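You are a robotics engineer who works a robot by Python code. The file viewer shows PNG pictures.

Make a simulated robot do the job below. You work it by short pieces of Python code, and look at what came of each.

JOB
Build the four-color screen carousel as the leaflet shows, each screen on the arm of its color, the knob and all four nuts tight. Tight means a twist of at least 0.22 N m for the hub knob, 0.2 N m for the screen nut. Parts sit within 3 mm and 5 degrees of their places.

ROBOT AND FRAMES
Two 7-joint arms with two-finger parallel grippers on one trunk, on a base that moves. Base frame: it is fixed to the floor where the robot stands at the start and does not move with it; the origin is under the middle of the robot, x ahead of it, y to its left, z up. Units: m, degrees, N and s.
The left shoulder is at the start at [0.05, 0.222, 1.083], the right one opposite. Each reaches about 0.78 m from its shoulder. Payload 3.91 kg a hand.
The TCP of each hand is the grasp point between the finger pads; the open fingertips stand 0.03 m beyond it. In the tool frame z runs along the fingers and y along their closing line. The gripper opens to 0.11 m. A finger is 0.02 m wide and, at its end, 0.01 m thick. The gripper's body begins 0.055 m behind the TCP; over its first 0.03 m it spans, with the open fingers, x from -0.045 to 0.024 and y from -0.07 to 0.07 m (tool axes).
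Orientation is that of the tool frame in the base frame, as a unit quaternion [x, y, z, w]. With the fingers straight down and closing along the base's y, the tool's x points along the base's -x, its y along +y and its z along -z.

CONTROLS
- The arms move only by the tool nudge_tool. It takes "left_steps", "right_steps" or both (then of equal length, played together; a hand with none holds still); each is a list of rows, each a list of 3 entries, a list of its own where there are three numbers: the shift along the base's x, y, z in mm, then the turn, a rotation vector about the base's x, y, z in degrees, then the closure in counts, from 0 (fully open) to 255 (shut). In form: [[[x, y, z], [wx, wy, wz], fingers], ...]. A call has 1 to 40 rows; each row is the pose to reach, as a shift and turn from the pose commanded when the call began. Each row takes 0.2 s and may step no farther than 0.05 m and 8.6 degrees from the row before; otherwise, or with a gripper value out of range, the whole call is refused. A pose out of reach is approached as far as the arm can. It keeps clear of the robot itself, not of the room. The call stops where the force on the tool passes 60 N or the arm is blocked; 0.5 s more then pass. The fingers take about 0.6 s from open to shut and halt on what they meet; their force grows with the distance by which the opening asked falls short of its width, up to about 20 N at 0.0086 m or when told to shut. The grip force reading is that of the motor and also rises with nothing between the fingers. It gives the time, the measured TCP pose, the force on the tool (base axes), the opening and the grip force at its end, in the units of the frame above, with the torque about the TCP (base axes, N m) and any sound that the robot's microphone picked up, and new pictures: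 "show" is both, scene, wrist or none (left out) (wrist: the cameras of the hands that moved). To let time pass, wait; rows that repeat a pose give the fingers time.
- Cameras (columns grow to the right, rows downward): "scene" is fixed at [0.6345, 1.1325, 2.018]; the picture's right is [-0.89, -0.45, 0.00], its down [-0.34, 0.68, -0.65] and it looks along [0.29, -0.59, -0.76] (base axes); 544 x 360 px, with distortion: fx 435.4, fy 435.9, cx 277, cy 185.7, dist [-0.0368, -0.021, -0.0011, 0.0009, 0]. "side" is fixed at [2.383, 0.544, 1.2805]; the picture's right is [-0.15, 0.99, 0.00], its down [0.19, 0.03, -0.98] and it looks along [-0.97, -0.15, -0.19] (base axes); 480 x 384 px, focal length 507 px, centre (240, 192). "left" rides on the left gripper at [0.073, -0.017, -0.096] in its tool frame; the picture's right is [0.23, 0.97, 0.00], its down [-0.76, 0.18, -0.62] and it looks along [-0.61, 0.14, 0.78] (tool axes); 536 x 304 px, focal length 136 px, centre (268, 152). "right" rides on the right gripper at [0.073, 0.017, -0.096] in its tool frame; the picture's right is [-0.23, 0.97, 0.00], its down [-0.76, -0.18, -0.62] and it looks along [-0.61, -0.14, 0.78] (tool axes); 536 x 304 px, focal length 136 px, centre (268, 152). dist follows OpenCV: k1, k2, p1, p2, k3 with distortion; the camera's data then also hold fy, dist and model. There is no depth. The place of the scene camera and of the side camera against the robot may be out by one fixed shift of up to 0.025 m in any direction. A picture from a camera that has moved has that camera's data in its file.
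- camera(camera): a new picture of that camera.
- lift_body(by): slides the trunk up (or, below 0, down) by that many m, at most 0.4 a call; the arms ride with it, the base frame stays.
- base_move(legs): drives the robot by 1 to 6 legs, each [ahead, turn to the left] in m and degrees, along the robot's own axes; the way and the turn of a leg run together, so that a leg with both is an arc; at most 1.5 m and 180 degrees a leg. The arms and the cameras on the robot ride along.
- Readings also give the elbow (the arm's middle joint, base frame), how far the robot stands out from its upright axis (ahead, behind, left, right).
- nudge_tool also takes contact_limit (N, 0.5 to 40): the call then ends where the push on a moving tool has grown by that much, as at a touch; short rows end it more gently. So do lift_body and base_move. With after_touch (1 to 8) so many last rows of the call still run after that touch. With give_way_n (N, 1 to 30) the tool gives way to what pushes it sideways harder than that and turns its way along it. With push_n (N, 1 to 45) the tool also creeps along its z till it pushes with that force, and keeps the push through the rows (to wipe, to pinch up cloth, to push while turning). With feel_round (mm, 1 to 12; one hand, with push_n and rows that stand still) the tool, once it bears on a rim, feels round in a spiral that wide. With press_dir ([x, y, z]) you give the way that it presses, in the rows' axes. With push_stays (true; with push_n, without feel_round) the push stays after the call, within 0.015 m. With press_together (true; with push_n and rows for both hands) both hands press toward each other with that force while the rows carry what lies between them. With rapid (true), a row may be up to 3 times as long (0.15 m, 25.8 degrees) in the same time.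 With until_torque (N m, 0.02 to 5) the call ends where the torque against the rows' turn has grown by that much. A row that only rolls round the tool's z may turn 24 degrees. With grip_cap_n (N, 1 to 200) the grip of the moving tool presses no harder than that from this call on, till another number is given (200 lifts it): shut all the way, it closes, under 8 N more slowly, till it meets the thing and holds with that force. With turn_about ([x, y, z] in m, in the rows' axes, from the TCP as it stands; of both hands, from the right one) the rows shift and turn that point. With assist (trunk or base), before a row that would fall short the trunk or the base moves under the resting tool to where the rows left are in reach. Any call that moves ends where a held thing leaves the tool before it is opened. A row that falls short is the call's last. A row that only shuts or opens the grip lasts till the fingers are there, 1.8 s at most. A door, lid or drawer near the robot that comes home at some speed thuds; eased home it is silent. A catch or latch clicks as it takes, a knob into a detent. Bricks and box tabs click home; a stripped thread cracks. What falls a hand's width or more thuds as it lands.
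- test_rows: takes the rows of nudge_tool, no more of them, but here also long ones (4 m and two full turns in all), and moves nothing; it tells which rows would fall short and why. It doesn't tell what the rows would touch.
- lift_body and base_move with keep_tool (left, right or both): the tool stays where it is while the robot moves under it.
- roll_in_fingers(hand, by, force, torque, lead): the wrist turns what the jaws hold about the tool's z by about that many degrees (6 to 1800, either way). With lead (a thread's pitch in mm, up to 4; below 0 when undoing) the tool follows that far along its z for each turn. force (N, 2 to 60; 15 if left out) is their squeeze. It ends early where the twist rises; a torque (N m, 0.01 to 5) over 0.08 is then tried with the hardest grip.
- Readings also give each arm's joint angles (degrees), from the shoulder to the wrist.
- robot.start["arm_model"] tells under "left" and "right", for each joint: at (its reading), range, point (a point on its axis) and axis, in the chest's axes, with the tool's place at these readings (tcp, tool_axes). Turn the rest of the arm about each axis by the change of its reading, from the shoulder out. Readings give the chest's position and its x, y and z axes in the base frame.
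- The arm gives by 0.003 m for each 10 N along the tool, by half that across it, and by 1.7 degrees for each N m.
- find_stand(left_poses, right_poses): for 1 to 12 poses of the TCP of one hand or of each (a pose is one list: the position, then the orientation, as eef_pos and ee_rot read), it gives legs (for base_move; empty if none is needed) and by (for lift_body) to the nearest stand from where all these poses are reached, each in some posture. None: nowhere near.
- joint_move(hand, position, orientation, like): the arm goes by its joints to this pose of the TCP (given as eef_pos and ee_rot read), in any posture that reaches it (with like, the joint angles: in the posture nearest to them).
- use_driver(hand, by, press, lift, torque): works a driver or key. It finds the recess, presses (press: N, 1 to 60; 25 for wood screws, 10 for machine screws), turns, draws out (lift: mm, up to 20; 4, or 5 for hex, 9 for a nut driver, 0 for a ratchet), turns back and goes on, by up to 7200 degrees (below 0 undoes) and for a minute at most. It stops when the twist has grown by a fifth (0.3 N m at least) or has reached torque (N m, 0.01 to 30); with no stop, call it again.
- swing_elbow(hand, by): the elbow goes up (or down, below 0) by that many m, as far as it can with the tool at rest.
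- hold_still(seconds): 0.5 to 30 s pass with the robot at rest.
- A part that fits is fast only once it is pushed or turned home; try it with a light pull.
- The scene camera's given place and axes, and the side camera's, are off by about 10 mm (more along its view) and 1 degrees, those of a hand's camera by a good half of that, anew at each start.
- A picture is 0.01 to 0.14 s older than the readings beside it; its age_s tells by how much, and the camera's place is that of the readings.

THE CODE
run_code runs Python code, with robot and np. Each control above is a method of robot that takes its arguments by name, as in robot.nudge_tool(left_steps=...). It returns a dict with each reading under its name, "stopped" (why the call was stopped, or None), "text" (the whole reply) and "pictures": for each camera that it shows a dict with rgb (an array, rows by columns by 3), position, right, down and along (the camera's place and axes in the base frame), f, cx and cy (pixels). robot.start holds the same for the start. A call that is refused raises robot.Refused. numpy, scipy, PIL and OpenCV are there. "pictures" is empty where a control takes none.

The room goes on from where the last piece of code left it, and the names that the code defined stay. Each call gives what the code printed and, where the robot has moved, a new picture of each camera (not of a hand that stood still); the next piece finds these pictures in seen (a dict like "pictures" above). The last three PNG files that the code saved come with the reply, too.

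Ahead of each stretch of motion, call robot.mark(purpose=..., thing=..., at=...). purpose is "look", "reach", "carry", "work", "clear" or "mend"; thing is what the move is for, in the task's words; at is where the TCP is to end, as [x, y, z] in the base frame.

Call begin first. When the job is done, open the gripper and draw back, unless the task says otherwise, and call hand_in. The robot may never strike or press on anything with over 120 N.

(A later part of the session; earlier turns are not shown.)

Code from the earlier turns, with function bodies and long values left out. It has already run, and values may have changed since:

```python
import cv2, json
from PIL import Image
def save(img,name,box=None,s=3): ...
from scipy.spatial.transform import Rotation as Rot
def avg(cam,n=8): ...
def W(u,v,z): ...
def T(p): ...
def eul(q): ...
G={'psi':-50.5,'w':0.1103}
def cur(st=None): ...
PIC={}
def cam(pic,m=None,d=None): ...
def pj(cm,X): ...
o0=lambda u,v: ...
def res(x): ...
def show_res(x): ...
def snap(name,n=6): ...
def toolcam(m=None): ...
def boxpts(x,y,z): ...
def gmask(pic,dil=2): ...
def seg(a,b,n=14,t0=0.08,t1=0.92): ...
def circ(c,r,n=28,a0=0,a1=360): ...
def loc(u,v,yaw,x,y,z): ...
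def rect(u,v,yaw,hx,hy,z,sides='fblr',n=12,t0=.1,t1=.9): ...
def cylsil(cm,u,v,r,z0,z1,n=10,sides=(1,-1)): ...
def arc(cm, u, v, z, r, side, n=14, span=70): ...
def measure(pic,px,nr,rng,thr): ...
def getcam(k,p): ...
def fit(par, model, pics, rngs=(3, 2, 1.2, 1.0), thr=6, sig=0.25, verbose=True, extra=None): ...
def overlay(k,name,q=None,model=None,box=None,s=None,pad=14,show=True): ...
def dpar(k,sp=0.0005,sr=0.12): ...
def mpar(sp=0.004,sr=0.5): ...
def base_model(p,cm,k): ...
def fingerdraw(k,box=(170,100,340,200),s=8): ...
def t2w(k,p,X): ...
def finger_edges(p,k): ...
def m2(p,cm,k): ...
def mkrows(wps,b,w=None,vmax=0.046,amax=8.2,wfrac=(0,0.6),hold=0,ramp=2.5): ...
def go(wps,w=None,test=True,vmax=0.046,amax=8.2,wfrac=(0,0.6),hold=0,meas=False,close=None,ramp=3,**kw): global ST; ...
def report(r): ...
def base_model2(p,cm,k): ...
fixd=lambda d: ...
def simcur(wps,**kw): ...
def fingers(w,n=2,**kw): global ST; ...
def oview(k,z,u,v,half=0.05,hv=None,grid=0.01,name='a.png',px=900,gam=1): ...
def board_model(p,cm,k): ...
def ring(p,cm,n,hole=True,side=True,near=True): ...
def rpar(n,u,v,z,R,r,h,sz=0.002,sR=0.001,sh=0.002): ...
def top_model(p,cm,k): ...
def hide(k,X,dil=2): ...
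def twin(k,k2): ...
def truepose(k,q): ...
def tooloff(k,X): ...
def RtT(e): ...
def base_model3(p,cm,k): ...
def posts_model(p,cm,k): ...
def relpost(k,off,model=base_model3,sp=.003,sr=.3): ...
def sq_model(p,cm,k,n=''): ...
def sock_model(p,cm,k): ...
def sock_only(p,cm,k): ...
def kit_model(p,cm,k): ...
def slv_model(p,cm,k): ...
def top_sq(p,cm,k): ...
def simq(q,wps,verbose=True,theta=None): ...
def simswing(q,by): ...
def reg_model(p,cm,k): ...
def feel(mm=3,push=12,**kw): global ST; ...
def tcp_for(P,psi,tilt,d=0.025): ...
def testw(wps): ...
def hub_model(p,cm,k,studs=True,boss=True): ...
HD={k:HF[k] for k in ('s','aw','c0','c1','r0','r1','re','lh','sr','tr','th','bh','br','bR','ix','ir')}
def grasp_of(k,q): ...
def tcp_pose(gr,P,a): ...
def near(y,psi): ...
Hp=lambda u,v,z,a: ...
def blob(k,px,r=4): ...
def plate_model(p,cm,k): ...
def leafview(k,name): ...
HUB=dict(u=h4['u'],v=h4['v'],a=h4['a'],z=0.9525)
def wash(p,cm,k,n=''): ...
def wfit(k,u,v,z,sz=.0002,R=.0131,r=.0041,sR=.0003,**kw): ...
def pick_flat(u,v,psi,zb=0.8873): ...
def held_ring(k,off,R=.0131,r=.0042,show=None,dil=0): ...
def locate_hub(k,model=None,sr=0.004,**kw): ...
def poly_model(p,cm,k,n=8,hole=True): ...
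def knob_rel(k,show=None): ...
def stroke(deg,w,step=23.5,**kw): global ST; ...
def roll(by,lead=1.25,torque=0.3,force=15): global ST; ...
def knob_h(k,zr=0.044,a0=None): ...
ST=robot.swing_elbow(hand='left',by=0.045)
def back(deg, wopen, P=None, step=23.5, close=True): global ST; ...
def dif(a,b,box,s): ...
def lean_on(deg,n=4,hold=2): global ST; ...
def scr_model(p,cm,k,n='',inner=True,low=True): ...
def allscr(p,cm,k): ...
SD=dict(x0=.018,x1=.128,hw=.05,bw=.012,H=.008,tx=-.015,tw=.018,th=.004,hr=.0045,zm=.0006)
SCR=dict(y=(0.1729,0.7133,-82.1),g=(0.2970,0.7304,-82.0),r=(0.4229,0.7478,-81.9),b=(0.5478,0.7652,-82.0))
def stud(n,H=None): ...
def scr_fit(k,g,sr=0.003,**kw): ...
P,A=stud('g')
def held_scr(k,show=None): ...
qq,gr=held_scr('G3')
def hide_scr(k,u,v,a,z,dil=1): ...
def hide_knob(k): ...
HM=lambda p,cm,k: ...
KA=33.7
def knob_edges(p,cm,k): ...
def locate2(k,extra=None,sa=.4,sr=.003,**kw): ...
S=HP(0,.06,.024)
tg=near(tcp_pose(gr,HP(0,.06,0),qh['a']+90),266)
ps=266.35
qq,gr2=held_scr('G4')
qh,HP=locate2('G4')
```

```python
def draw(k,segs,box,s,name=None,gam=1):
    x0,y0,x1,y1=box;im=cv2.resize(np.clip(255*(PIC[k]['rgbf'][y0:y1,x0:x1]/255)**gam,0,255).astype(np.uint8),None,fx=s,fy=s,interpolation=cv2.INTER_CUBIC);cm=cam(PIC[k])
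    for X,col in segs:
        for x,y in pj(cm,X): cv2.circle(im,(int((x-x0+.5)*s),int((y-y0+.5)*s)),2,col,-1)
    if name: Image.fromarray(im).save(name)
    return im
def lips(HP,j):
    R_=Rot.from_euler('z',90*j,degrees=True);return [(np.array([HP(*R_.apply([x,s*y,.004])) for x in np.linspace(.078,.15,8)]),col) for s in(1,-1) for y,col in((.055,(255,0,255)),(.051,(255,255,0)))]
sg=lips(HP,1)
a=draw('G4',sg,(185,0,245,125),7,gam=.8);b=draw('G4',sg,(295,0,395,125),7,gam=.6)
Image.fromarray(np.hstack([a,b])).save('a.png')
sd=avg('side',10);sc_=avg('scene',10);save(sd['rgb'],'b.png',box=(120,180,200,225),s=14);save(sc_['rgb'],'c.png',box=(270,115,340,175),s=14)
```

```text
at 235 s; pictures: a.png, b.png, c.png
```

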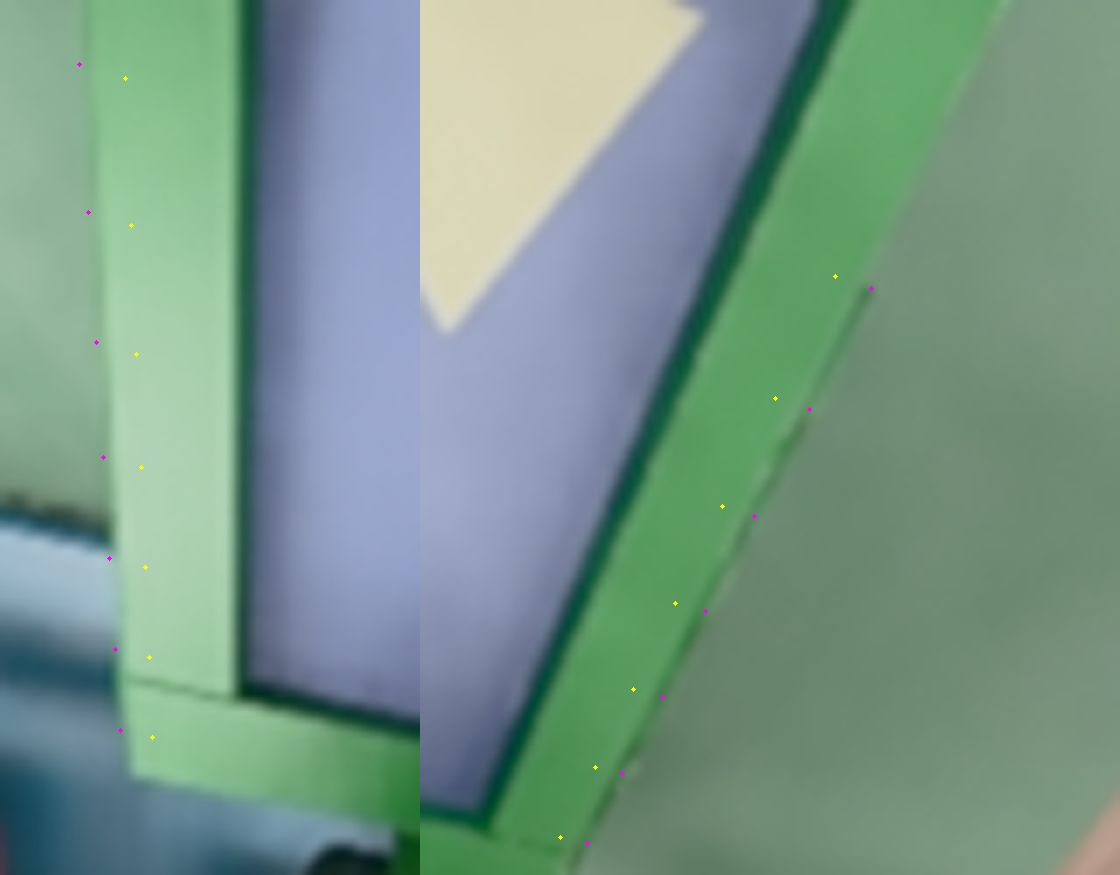

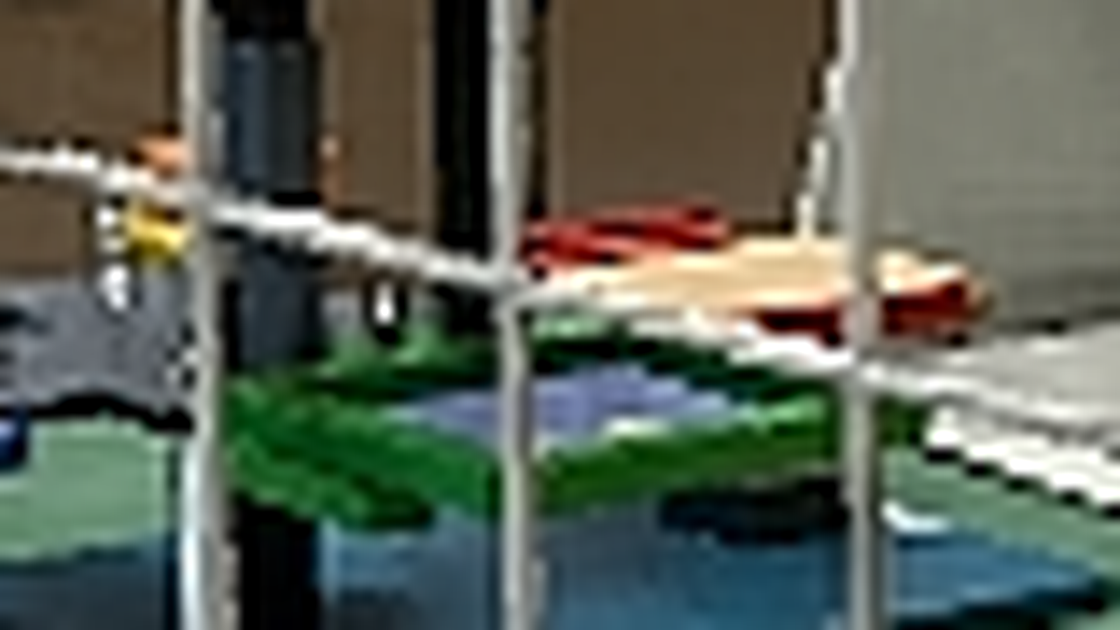

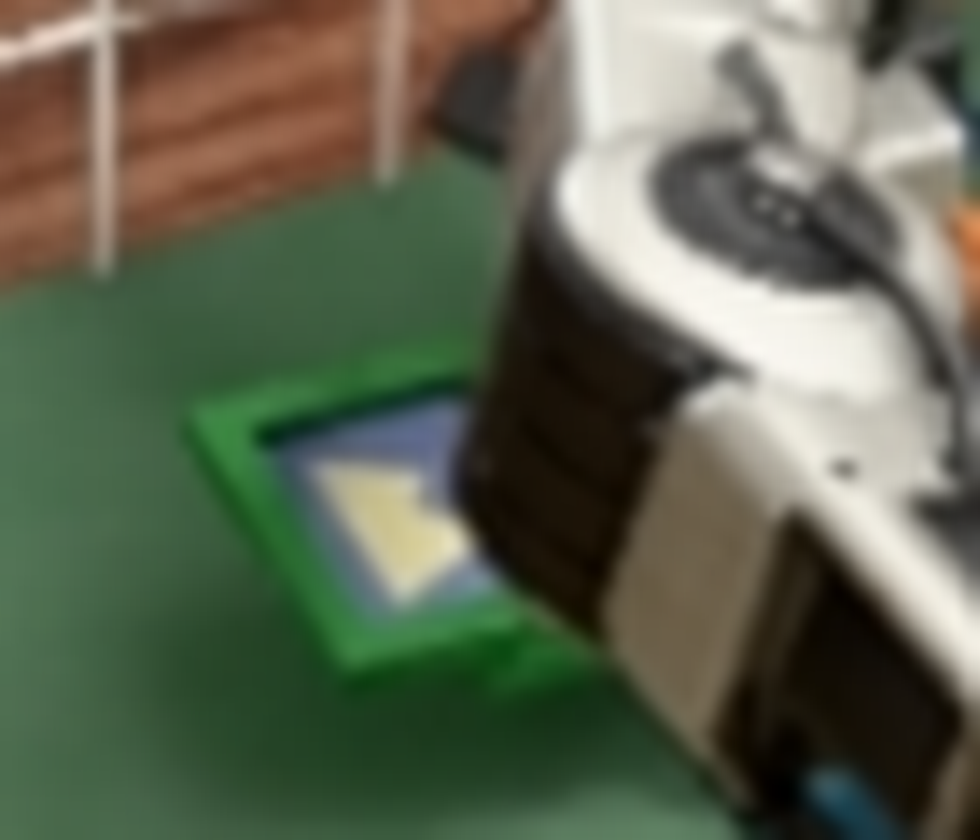

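```python
def rail_view(k,qh,j,s,name=None):
    Rh=Rot.from_rotvec([qh['rx'],qh['ry'],0])*Rot.from_euler('z',qh['a']+90*j,degrees=True);o=np.array([qh['u'],qh['v'],qh['z']]);cm=cam(PIC[k])
    rel=Rh.inv().apply(cm[0]-o);ys=np.arange(.032,.066,.0001);xs=np.linspace(.095,.14,30)
    X=o+Rh.apply(np.array([[x,s*y,0] for x in xs for y in ys]));m=pj(cm,X).reshape(len(xs),len(ys),2).astype(np.float32)
    ok=((m[...,0]>1)&(m[...,0]<534)&(m[...,1]>1)&(m[...,1]<302)).all(1)&~gmask(PIC[k])[np.clip(m[...,1].astype(int),0,303),np.clip(m[...,0].astype(int),0,535)].any(1)
    if ok.sum()<5: return None
    im=cv2.remap(PIC[k]['rgbf'].astype(np.float32),m[...,0],m[...,1],cv2.INTER_CUBIC)[ok].mean(0)
    g=np.linalg.norm(im[4:]-im[:-4],axis=1);pk=[i for i in range(1,len(g)-1) if g[i]>g[i-1] and g[i]>=g[i+1] and g[i]>2.5]
    print(k,'bgry'[j],s,'cam y,z %.4f %.4f'%(s*rel[1],rel[2]),'slope %.2f'%((.052-s*rel[1])/rel[2]),[(round(ys[i+2]*1000,1),int(g[i])) for i in pk]);return im
rows=[]
for k,a0 in [('k4',-2.6),('k6',-2.6),('k7',-2.7),('k9',-2.6),('k12',-4.1)]:
    HUB['a']=a0;qh_=locate_hub(k,model=HM,verbose=False)[0]
    for j in range(4):
        for s in(1,-1):
            im=rail_view(k,qh_,j,s)
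            if im is not None: rows.append(np.repeat(im[None],12,0))
HUB['a']=-4.0
save(np.clip(np.vstack(rows),0,255).astype(np.uint8),'a.png',s=3)
```

```text
k4 b 1 cam y,z 0.0643 0.1730 slope -0.07 [(np.float64(40.3), 10), (np.float64(40.6), 11), (np.float64(40.8), 10), (np.float64(50.2), 5), (np.float64(50.4), 5), (np.float64(54.2), 8), (np.float64(56.3), 7)]
k4 g -1 cam y,z -0.0364 0.1730 slope 0.51 [(np.float64(38.0), 11), (np.float64(40.0), 15), (np.float64(47.9), 3), (np.float64(51.0), 12), (np.float64(53.0), 22), (np.float64(56.7), 3), (np.float64(57.0), 3), (np.float64(57.2), 3), (np.float64(57.4), 3)]
k4 r 1 cam y,z -0.0643 0.1730 slope 0.67 [(np.float64(34.0), 10), (np.float64(34.5), 11), (np.float64(34.7), 11), (np.float64(37.3), 24), (np.float64(37.5), 24), (np.float64(39.8), 25), (np.float64(40.0), 25), (np.float64(51.1), 17), (np.float64(53.5), 19), (np.float64(57.2), 8), (np.float64(57.5), 8), (np.float64(57.7), 8), (np.float64(58.5), 7)]
k4 y 1 cam y,z -0.0364 0.1730 slope 0.51 [(np.float64(35.8), 3), (np.float64(38.1), 6), (np.float64(38.9), 8), (np.float64(39.5), 8), (np.float64(39.8), 8), (np.float64(50.2), 4), (np.float64(50.4), 4), (np.float64(53.9), 4), (np.float64(54.1), 4), (np.float64(55.2), 3), (np.float64(58.0), 9), (np.float64(58.2), 9), (np.float64(58.4), 9), (np.float64(58.7), 9), (np.float64(59.0), 8), (np.float64(59.2), 7)]
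k6 b 1 cam y,z 0.0651 0.1555 slope -0.08 [(np.float64(40.0), 12), (np.float64(40.3), 12), (np.float64(40.5), 12), (np.float64(50.0), 5), (np.float64(50.2), 5), (np.float64(54.2), 10), (np.float64(56.0), 5), (np.float64(58.7), 2), (np.float64(58.9), 2), (np.float64(59.2), 2), (np.float64(62.3), 4)]
k6 g -1 cam y,z -0.0338 0.1555 slope 0.55 [(np.float64(38.3), 12), (np.float64(40.2), 18), (np.float64(48.2), 3), (np.float64(48.4), 3), (np.float64(51.5), 14), (np.float64(53.2), 25), (np.float64(57.1), 4)]
k6 r 1 cam y,z -0.0651 0.1555 slope 0.75 [(np.float64(33.9), 13), (np.float64(34.9), 12), (np.float64(37.1), 26), (np.float64(39.4), 28), (np.float64(51.0), 19), (np.float64(53.5), 22), (np.float64(53.7), 22), (np.float64(57.5), 9), (np.float64(57.8), 9)]
k6 y 1 cam y,z -0.0338 0.1555 slope 0.55 [(np.float64(35.9), 5), (np.float64(36.2), 5), (np.float64(36.5), 5), (np.float64(37.5), 7), (np.float64(37.8), 7), (np.float64(38.1), 7), (np.float64(38.4), 7), (np.float64(38.6), 8), (np.float64(38.8), 8), (np.float64(39.1), 8), (np.float64(39.3), 8), (np.float64(39.6), 7), (np.float64(49.5), 3), (np.float64(50.1), 3), (np.float64(50.4), 3), (np.float64(50.6), 3), (np.float64(53.2), 6), (np.float64(53.5), 6), (np.float64(53.7), 6), (np.float64(53.9), 6), (np.float64(54.1), 6), (np.float64(57.6), 11), (np.float64(57.9), 11), (np.float64(58.2), 11), (np.float64(58.5), 11), (np.float64(58.8), 10)]
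k7 g 1 cam y,z 0.0734 0.1546 slope -0.14 [(np.float64(39.9), 8), (np.float64(48.2), 2), (np.float64(50.4), 10), (np.float64(54.0), 16), (np.float64(55.8), 6)]
k7 g -1 cam y,z -0.0734 0.1546 slope 0.81 [(np.float64(36.7), 12), (np.float64(36.9), 12), (np.float64(40.4), 9), (np.float64(40.7), 9), (np.float64(51.2), 6), (np.float64(54.8), 9), (np.float64(55.1), 9), (np.float64(57.9), 4), (np.float64(58.1), 4), (np.float64(58.3), 4), (np.float64(58.6), 4), (np.float64(58.8), 4)]
k7 r -1 cam y,z 0.0020 0.1546 slope 0.32 [(np.float64(35.3), 19), (np.float64(38.8), 19), (np.float64(40.2), 35), (np.float64(42.1), 2), (np.float64(50.9), 25), (np.float64(52.4), 28), (np.float64(56.4), 19), (np.float64(56.9), 18), (np.float64(57.2), 17), (np.float64(59.4), 13), (np.float64(60.8), 11)]
k7 y 1 cam y,z -0.0734 0.1546 slope 0.81 [(np.float64(35.7), 7), (np.float64(36.5), 6), (np.float64(39.4), 9), (np.float64(39.6), 9), (np.float64(50.9), 10), (np.float64(53.9), 13), (np.float64(58.4), 12), (np.float64(58.6), 13), (np.float64(58.9), 13)]
k7 y -1 cam y,z 0.0734 0.1546 slope -0.14 [(np.float64(39.9), 19), (np.float64(50.6), 7), (np.float64(54.8), 14), (np.float64(55.1), 13)]
k9 b -1 cam y,z 0.0714 0.1500 slope -0.13 [(np.float64(40.3), 12), (np.float64(47.1), 2), (np.float64(47.3), 2), (np.float64(47.9), 2), (np.float64(50.5), 7), (np.float64(54.1), 13), (np.float64(55.6), 16)]
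k9 g -1 cam y,z -0.0235 0.1500 slope 0.50 [(np.float64(37.7), 8), (np.float64(38.1), 9), (np.float64(38.6), 8), (np.float64(49.8), 2), (np.float64(50.1), 2), (np.float64(50.3), 2), (np.float64(53.3), 7), (np.float64(53.7), 6), (np.float64(54.2), 5), (np.float64(55.3), 4), (np.float64(55.6), 4), (np.float64(56.1), 4), (np.float64(56.7), 5), (np.float64(57.2), 5), (np.float64(57.5), 5), (np.float64(57.7), 5)]
k9 r 1 cam y,z 0.0714 0.1500 slope -0.13 [(np.float64(36.9), 29), (np.float64(39.9), 19), (np.float64(49.8), 2), (np.float64(51.0), 7), (np.float64(54.2), 19), (np.float64(55.6), 23)]
k9 r -1 cam y,z -0.0714 0.1500 slope 0.82 [(np.float64(33.8), 12), (np.float64(34.3), 12), (np.float64(36.4), 17), (np.float64(39.8), 18), (np.float64(50.9), 11), (np.float64(54.1), 12), (np.float64(56.2), 6), (np.float64(57.8), 8), (np.float64(58.0), 8), (np.float64(58.4), 7)]
k9 y 1 cam y,z -0.0235 0.1500 slope 0.50 [(np.float64(36.1), 5), (np.float64(37.0), 13), (np.float64(37.6), 15), (np.float64(38.6), 11), (np.float64(39.5), 24), (np.float64(46.4), 2), (np.float64(47.1), 3), (np.float64(47.3), 3), (np.float64(47.6), 3), (np.float64(47.9), 3), (np.float64(48.1), 3), (np.float64(51.0), 23), (np.float64(52.5), 33), (np.float64(57.2), 27)]
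k12 b 1 cam y,z -0.0546 0.1486 slope 0.72 [(np.float64(37.5), 17), (np.float64(40.1), 11), (np.float64(48.6), 2), (np.float64(49.0), 2), (np.float64(49.2), 2), (np.float64(51.6), 8), (np.float64(53.9), 17), (np.float64(57.8), 13), (np.float64(58.0), 13)]
k12 g -1 cam y,z 0.0495 0.1486 slope 0.02 [(np.float64(39.7), 4), (np.float64(40.0), 4), (np.float64(50.7), 4), (np.float64(50.9), 4), (np.float64(55.2), 4)]
k12 r 1 cam y,z 0.0546 0.1486 slope -0.02 [(np.float64(39.2), 14), (np.float64(39.5), 14), (np.float64(51.8), 2), (np.float64(55.4), 9), (np.float64(55.9), 9)]
k12 y -1 cam y,z -0.0495 0.1486 slope 0.68 [(np.float64(37.1), 16), (np.float64(39.6), 25), (np.float64(51.2), 19), (np.float64(53.3), 22), (np.float64(58.4), 11)]
at 235 s; pictures: a.png
```

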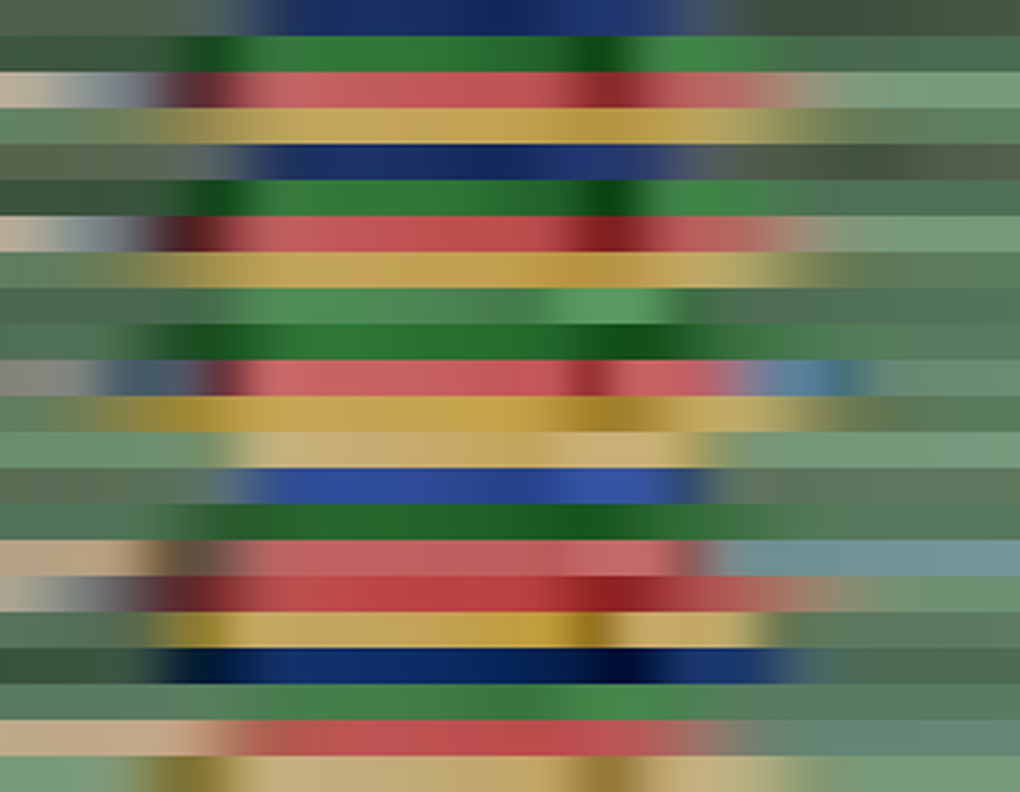

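```python
def prof(k,A,B,d,ts,name):
    # profile across an edge A-B along direction d (3D), averaged along the edge
    cm=cam(PIC[k]);X=np.array([A+(B-A)*f+np.array(d)*t for f in np.linspace(0,1,40) for t in ts]);m=pj(cm,X).reshape(40,len(ts),2).astype(np.float32)
    im=cv2.remap(PIC[k]['rgbf'].astype(np.float32),m[...,0],m[...,1],cv2.INTER_CUBIC).mean(0)
    g=np.linalg.norm(im[4:]-im[:-4],axis=1);pk=[i for i in range(3,len(g)-3) if g[i]>=g[i-3:i+4].max() and g[i]>1.5]
    print(name,[(float(round(ts[i+2]*1000,1)),int(g[i])) for i in pk]);return np.repeat(im[None],14,0)
ts=np.arange(-.004,.02,.0001);rows=[]
def P_(n,x,y,z,sc=SCR): return loc(sc[n][0],sc[n][1],sc[n][2],x,y,z)
for k in ['G0','G1','G2','Sg0','Sg1']:
    rows.append(prof(k,P_('y',.04,.05,.9031),P_('y',.095,.05,.9031),(0,0,-1),ts,k+' yellow outer wall'))
    rows.append(prof(k,P_('y',.04,-.038,.9031),P_('y',.095,-.038,.9031),(0,0,-1),ts,k+' yellow inner wall'))
    rows.append(prof(k,P_('y',-.012,.018,.8991),P_('y',.005,.018,.8991),(0,0,-1),ts,k+' yellow tab wall'))
save(np.clip(np.vstack(rows),0,255).astype(np.uint8),'a.png',s=4)
a=cv2.resize(PIC['G3']['rgb'][0:125,185:245],None,fx=7,fy=7,interpolation=cv2.INTER_NEAREST);b=cv2.resize(PIC['G4']['rgb'][0:125,185:245],None,fx=7,fy=7,interpolation=cv2.INTER_NEAREST)
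Image.fromarray(np.hstack([a,b])).save('b.png')
save(PIC['G0']['rgb'],'c.png',box=(310,0,440,165),s=6)
```

```text
G0 yellow outer wall [(1.0, 19), (10.1, 5), (15.4, 4), (16.9, 5), (18.5, 6)]
G0 yellow inner wall [(0.3, 28), (8.0, 26), (13.4, 2), (17.4, 2)]
G0 yellow tab wall [(0.3, 15), (5.8, 7), (12.7, 7), (13.4, 7)]
G1 yellow outer wall [(-0.8, 25), (3.9, 1), (8.8, 9), (14.2, 6), (15.8, 7), (17.5, 6), (19.3, 5)]
G1 yellow inner wall [(-2.8, 1), (-0.8, 34), (2.0, 4), (2.6, 3), (6.9, 33), (11.5, 2), (14.7, 2)]
G1 yellow tab wall [(-0.7, 19), (4.9, 9), (12.5, 9)]
G2 yellow outer wall [(-0.2, 12), (6.0, 9)]
G2 yellow inner wall [(-2.6, 1), (0.4, 26), (7.8, 22), (13.6, 1), (18.4, 2)]
G2 yellow tab wall [(0.3, 11), (5.3, 5), (5.8, 5), (11.5, 6), (12.1, 6), (12.7, 6), (13.2, 6), (13.7, 6), (14.3, 6)]
Sg0 yellow outer wall [(0.4, 24), (9.7, 8), (16.0, 8), (16.7, 9), (18.2, 8)]
Sg0 yellow inner wall [(0.4, 24), (7.7, 22), (13.7, 2), (14.9, 2), (15.4, 2)]
Sg0 yellow tab wall [(0.2, 17), (5.6, 11), (12.5, 15)]
Sg1 yellow outer wall [(-0.8, 29), (3.2, 2), (4.1, 2), (8.6, 12), (16.3, 10)]
Sg1 yellow inner wall [(-1.2, 29), (6.4, 28), (12.0, 2)]
Sg1 yellow tab wall [(-0.7, 24), (4.5, 11), (7.4, 2), (12.5, 14)]
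at 235 s; pictures: a.png, b.png, c.png
```

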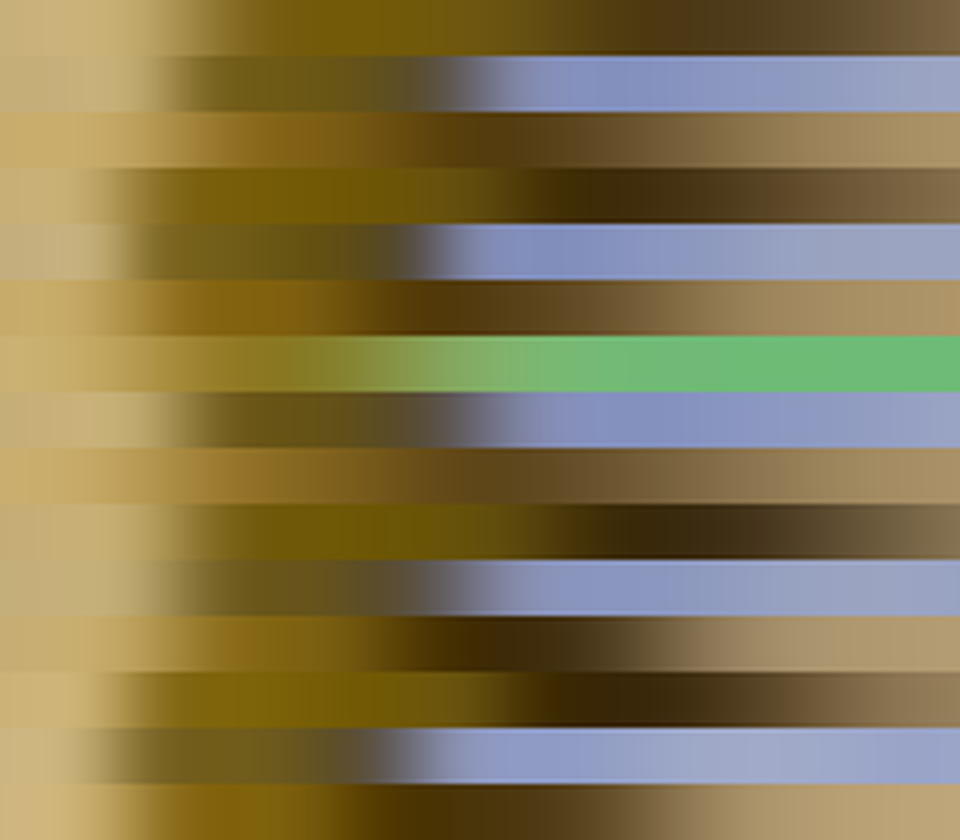

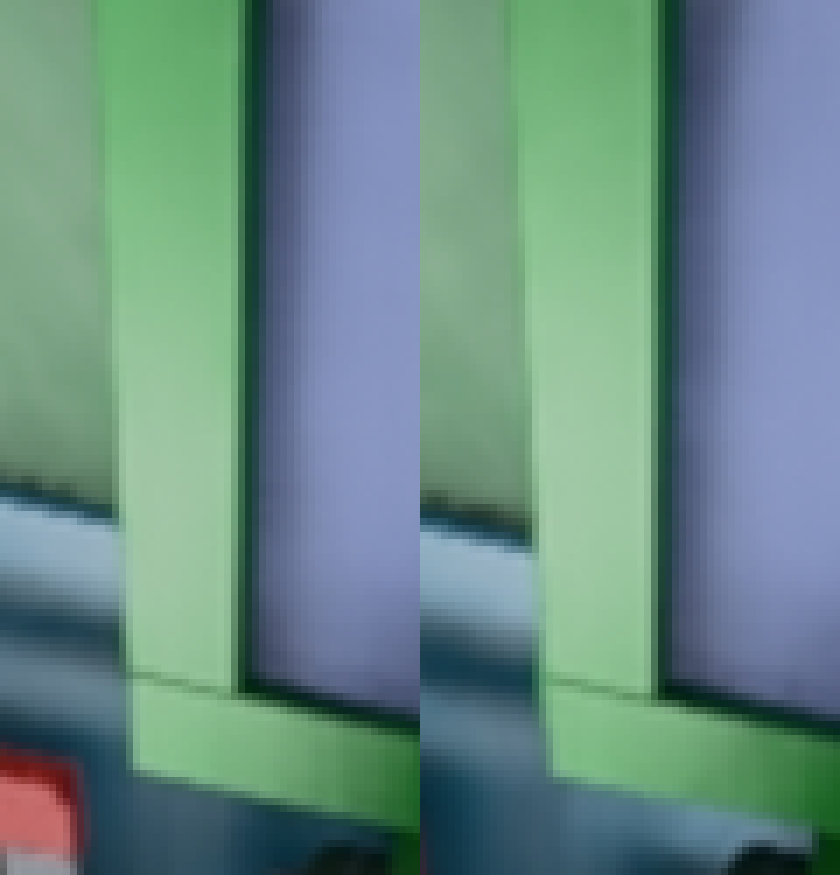

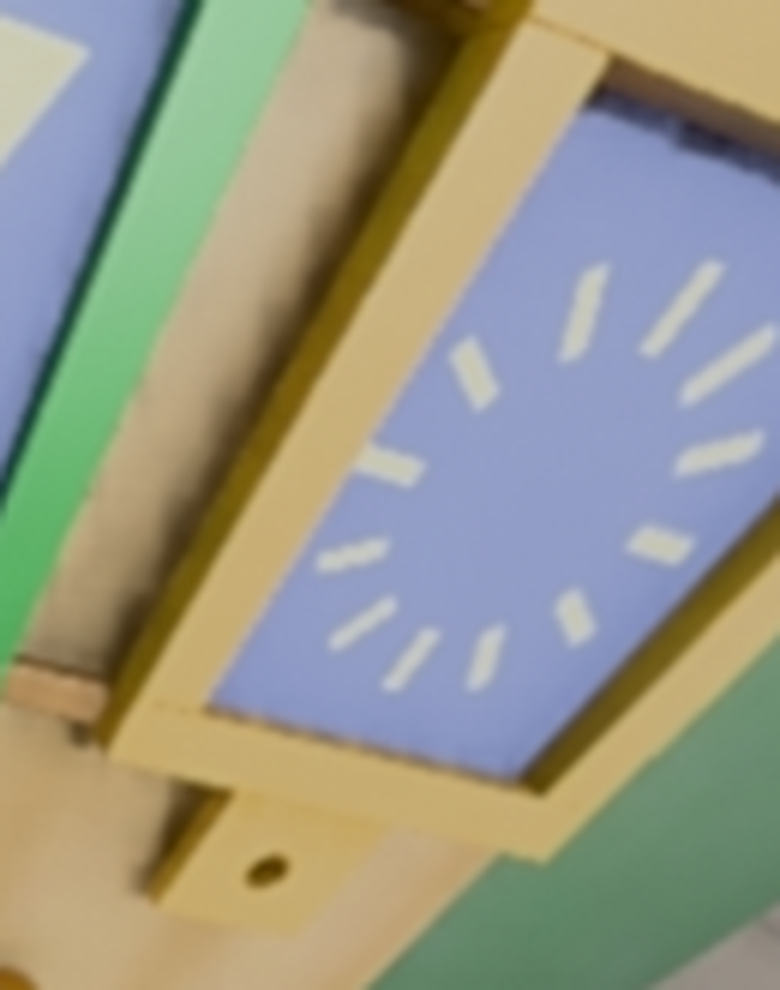

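```python
SD.update(H=.010,th=.006,zm=.0026);SZ=0.8931
c=cur()
r=go([(c[0],c[1],c[2]-0.0028,c[3],c[4],c[5])],meas=True,vmax=0.002,ramp=1,hold=1)
def held_scr(k,show=None,sr=0.006):
    twin(k,k+'h');PIC[k+'h']['mask']=gmask(PIC[k],0);t=T(PIC[k]['tcp']);e=eul(PIC[k]['q'])
    qq=scr_fit(k+'h',(t[0],t[1],e[0]-180,t[2]-.032),sr=sr);g=grasp_of(k+'h',qq);print('   held',g[0],g[1].as_euler('ZYX',degrees=True))
    if show: overlay(k+'h',show)
    return qq,g
def hide_scr(k,u,v,a,z,dil=1):
    for (xa,xb,hw_,H_) in((.018,.128,.05,.010),(-.015,.018,.018,.006)):
        X=np.array([loc(u,v,a,x,y,z+dz) for x in np.linspace(xa,xb,4) for y in(-hw_,hw_) for dz in(0,H_)]);cm=cam(PIC[k]);X=X[((X-cm[0])@cm[1])[:,2]>0.02]
        if len(X)>2: hide(k,X,dil)
snap('G5');save(PIC['G5']['rgb'],'a.png',box=(130,0,400,200),s=4.5)
qq,gr2=held_scr('G5');hide_scr('G5',qq['u'],qq['v'],qq['a'],qq['z']);hide_knob('G5');qh,HP=locate2('G5')
print('hole-stud mm',((np.array([qq['u'],qq['v'],qq['z']])-HP(0,.06,0))*1000).round(1),'yaw',round((qq['a']-qh['a']-90+180)%360-180,2))
```

```text
t 236.0 pose [0.4936 0.3649 0.9847] [266.53  -0.26  -0.01] F [0.  2.8 0.6] M [-0.021 -0.054 -0.01 ] open 0.036 grip 20.2
   q [88.9, 55.8, -104.0, 45.3, -79.9, 79.1, 125.3] elbow [0.261 0.528 1.226] chest z 1.235
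   err mm [ 1.2 -0.2 -0.2] rows 3
u=0.4937(0.0001)  v=0.3648(0.0001)  a=-273.3670(0.0805)  z=0.9528(0.0002)  rx=0.0136(0.0026)  ry=0.0077(0.0039)
   G5h n 90 / 138 med|e| 0.14 
   held [-0.0002  0.0001  0.0319] [  -0.0997    0.4945 -179.5206]
u=0.4895(0.0001)  v=0.3058(0.0001)  a=-3.9826(0.0410)  z=0.9530(0.0001)  rx=-0.0050(0.0016)  ry=0.0031(0.0008)  ka=33.1343(0.9641)
   G5 n 48 / 274 med|e| 0.13 
   G5k n 13 / 60 med|e| 0.56 
hole-stud mm [ 0.1 -0.9  0.1] yaw 0.62
at 236 s; pictures: scene, side, a.png
```

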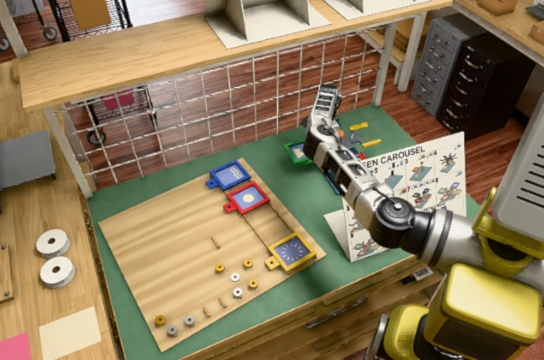

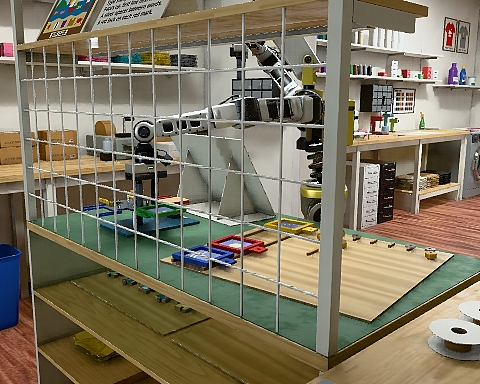

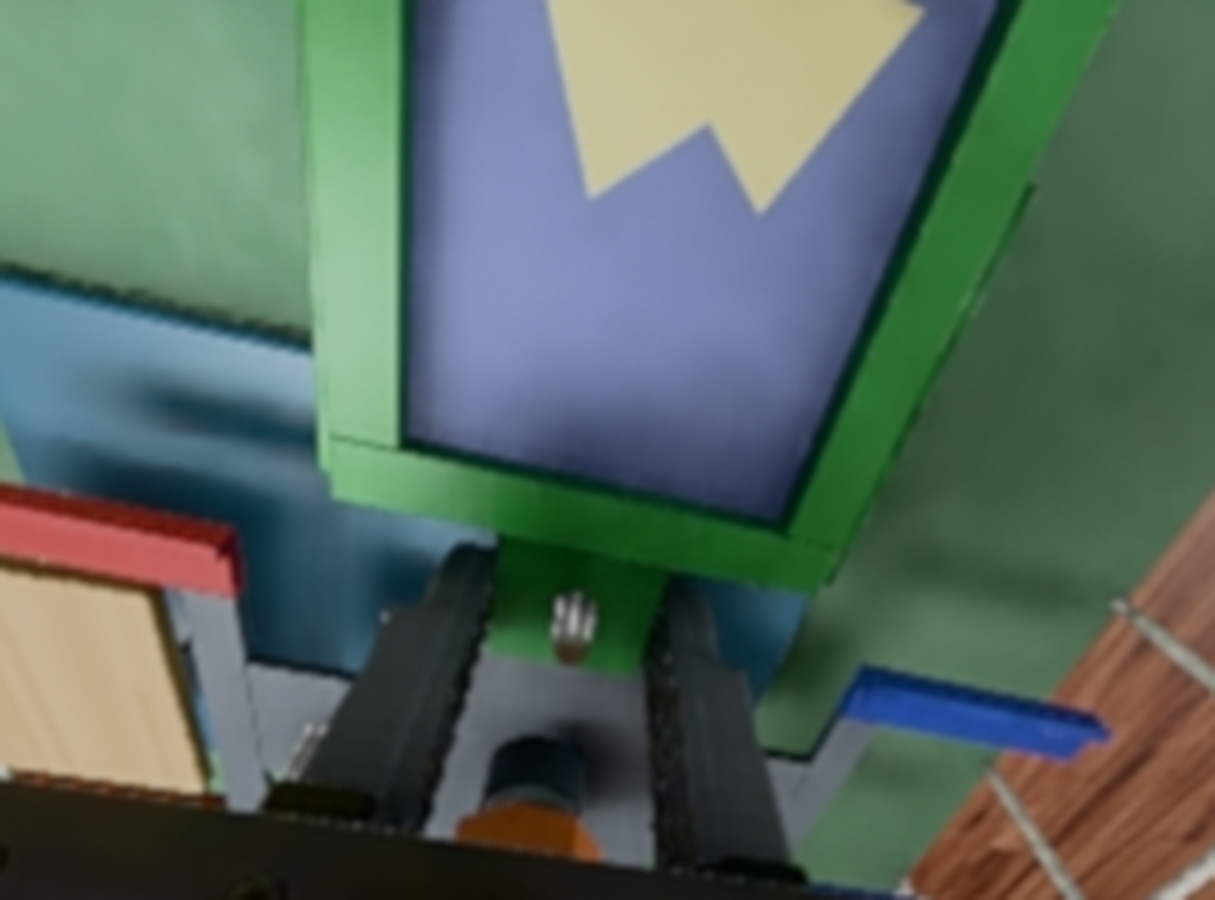

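```python
robot.mark(purpose='clear',thing='green screen',at=list(W(0.493,0.365,1.025)))
fingers(0.048);G['cmd']=cur();c=cur()
robot.mark(purpose='reach',thing='red screen',at=list(W(0.4229,0.7478,0.925)))
r=go([(c[0],c[1],1.018,266),(0.488,0.41,1.03,248),(0.46,0.56,1.02,180),(0.427,0.725,0.972,108),(0.4229,0.7478,0.948,98)],w=0.051)
snap('R0');q=scr_fit('R0',SCR['r']+(SZ,));overlay('R0','a.png')
```

```text
t 236.8 pose [0.4934 0.3633 0.9847] [266.43  -0.21   0.09] F [-0.6 -0.1  0. ] M [-0.028  0.004  0.   ] open 0.0477 grip 0.0
   q [88.9, 55.9, -104.1, 45.5, -79.9, 79.1, 125.5] elbow [0.262 0.527 1.224] chest z 1.235
   > left_mean force: [0.69, 0.92, 0.22]
t 241.8 pose [0.4237 0.7505 0.9481] [97.76 -0.06 -0.1 ] F [-0.1 -0.8 -0.1] M [ 0.032 -0.026  0.02 ] open 0.0507 grip 0.1
   q [98.7, 105.9, -116.4, 60.4, -83.0, 73.0, -78.0] elbow [0.147 0.751 1.218] chest z 1.2373
   err mm [0.8 2.7 0.1] rows 23
u=0.4222(0.0001)  v=0.7475(0.0001)  a=-81.8080(0.0711)  z=0.8941(0.0002)  rx=-0.0007(0.0023)  ry=0.0009(0.0027)
   R0 n 94 / 138 med|e| 0.10
at 242 s; pictures: scene, left, side, a.png
```

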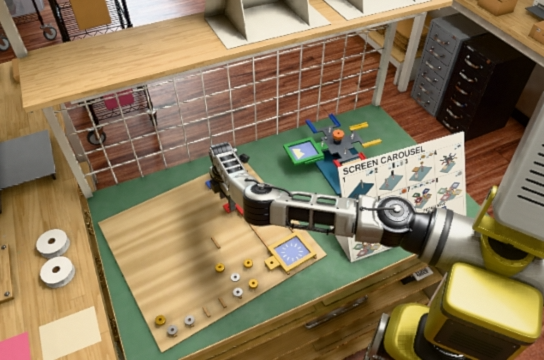

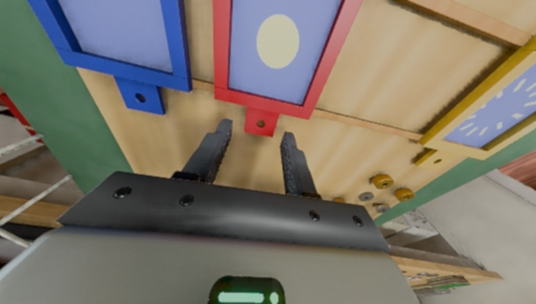

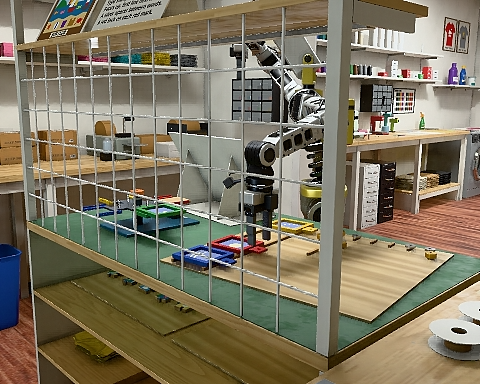

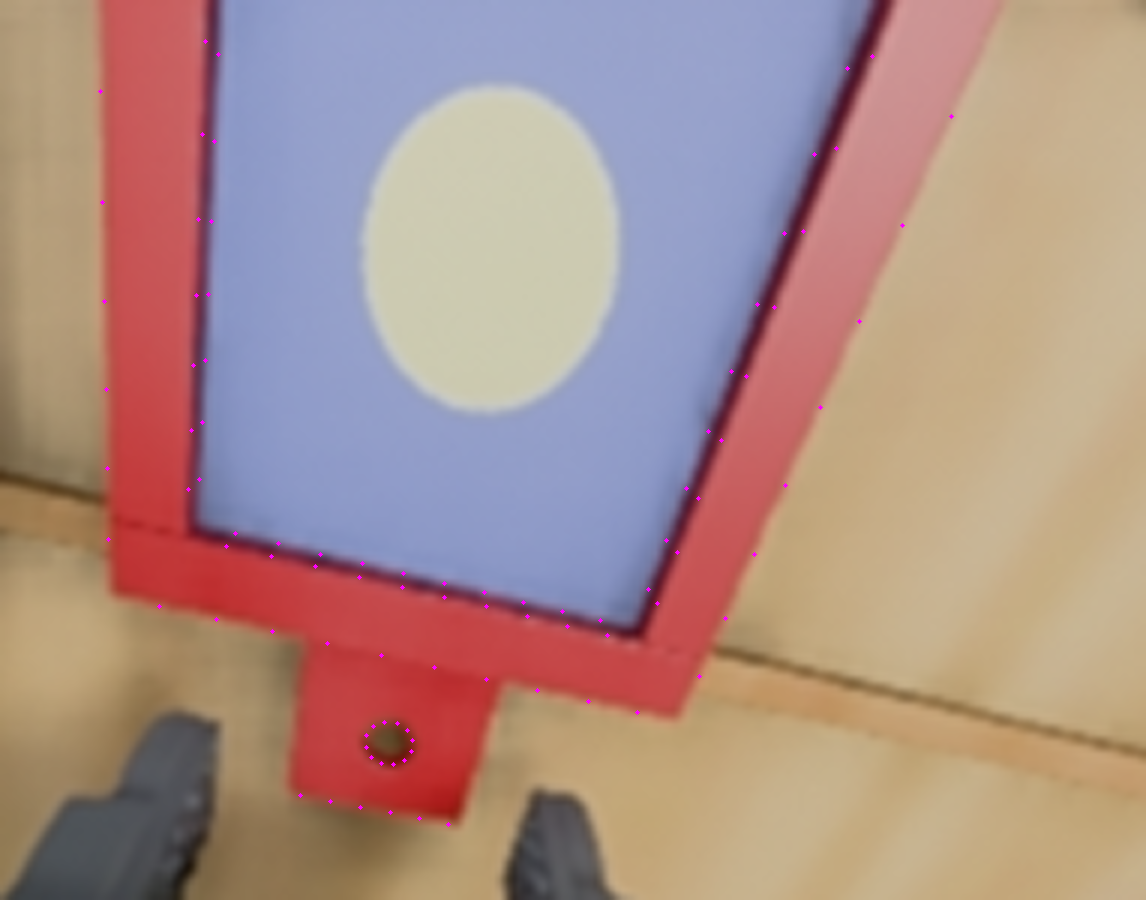

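```python
def pinch_tab(q):
    r=go([(q['u'],q['v'],q['z']+0.043,q['a']+180),(q['u'],q['v'],q['z']+0.031,q['a']+180)],meas=True,vmax=0.012,ramp=2,w=0.046,close=0.0);G['cmd']=cur()
    return 0.0345<ST['left_opening']<0.037
ok=pinch_tab(q);snap('R1');qq,gr=held_scr('R1')
P,A=stud('r')
if ok:
    robot.mark(purpose='carry',thing='red screen',at=list(W(P[0],P[1],0.984)))
    c=cur()
    r=go([(c[0],c[1],0.962,c[3]),(0.43,0.70,1.01,85),(0.44,0.54,1.038,35),(0.431,0.36,1.036,0),(P[0],P[1],1.018,A-180)])
    snap('R2');save(PIC['R2']['rgb'],'a.png',s=2.5)
    qq,gr=held_scr('R2');hide_scr('R2',qq['u'],qq['v'],qq['a'],qq['z']);hide_knob('R2')
    Pg,Ag=stud('g');hide_scr('R2',Pg[0],Pg[1],Ag,Pg[2])
    qh,HP=locate2('R2');overlay('R2','b.png')
    tg=near(tcp_pose(gr,HP(-.06,0,0),qh['a']+180),-4);print(tg)
```

```text
t 243.3 pose [0.4214 0.7459 0.9244] [98.17  0.2  -0.12] F [-1.   0.8 -0.2] M [ 0.03 -0.04 -0.01] open 0.0358 grip 19.7
   q [98.5, 104.4, -122.3, 60.0, -79.5, 68.0, -77.4] elbow [0.152 0.748 1.219] chest z 1.2373
   > left_mean force: [0.03, -0.14, 0.16]
   err mm [-0.8 -1.6 -0.7] rows 5
u=0.4212(0.0001)  v=0.7472(0.0001)  a=-81.5245(0.0705)  z=0.8930(0.0002)  rx=0.0004(0.0025)  ry=0.0005(0.0035)
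   R1h n 94 / 138 med|e| 0.16 
   held [-0.0012  0.0001  0.0314] [ -0.306    0.1719 179.8581]
t 247.0 pose [0.4278 0.3118 1.0162] [-3.97  0.08 -0.21] F [ 0.6 -0.6 -1.1] M [-0.027 -0.046 -0.03 ] open 0.0359 grip 19.7
   q [92.0, 59.1, -99.2, 67.1, -86.2, 83.4, -126.0] elbow [0.259 0.542 1.237] chest z 1.2353
   err mm [-1.   1.8 -1.8] rows 16
u=0.4289(0.0001)  v=0.3116(0.0001)  a=-183.6958(0.0703)  z=0.9859(0.0002)  rx=0.0001(0.0038)  ry=-0.0115(0.0025)
   R2h n 93 / 138 med|e| 0.11 
   held [-0.0011 -0.0001  0.0303] [ -0.2759  -0.5788 179.7343]
u=0.4876(0.0003)  v=0.3068(0.0001)  a=-3.6902(0.1142)  z=0.9533(0.0003)  rx=-0.0013(0.0018)  ry=-0.0023(0.0021)  ka=33.7595(0.7992)
   R2 n 37 / 274 med|e| 0.17 
   R2k n 55 / 60 med|e| 0.21 
[ 0.4269  0.311   0.9835 -3.9689 -0.5776 -0.2685]
at 247 s; pictures: scene, left, side, a.png, b.png
```

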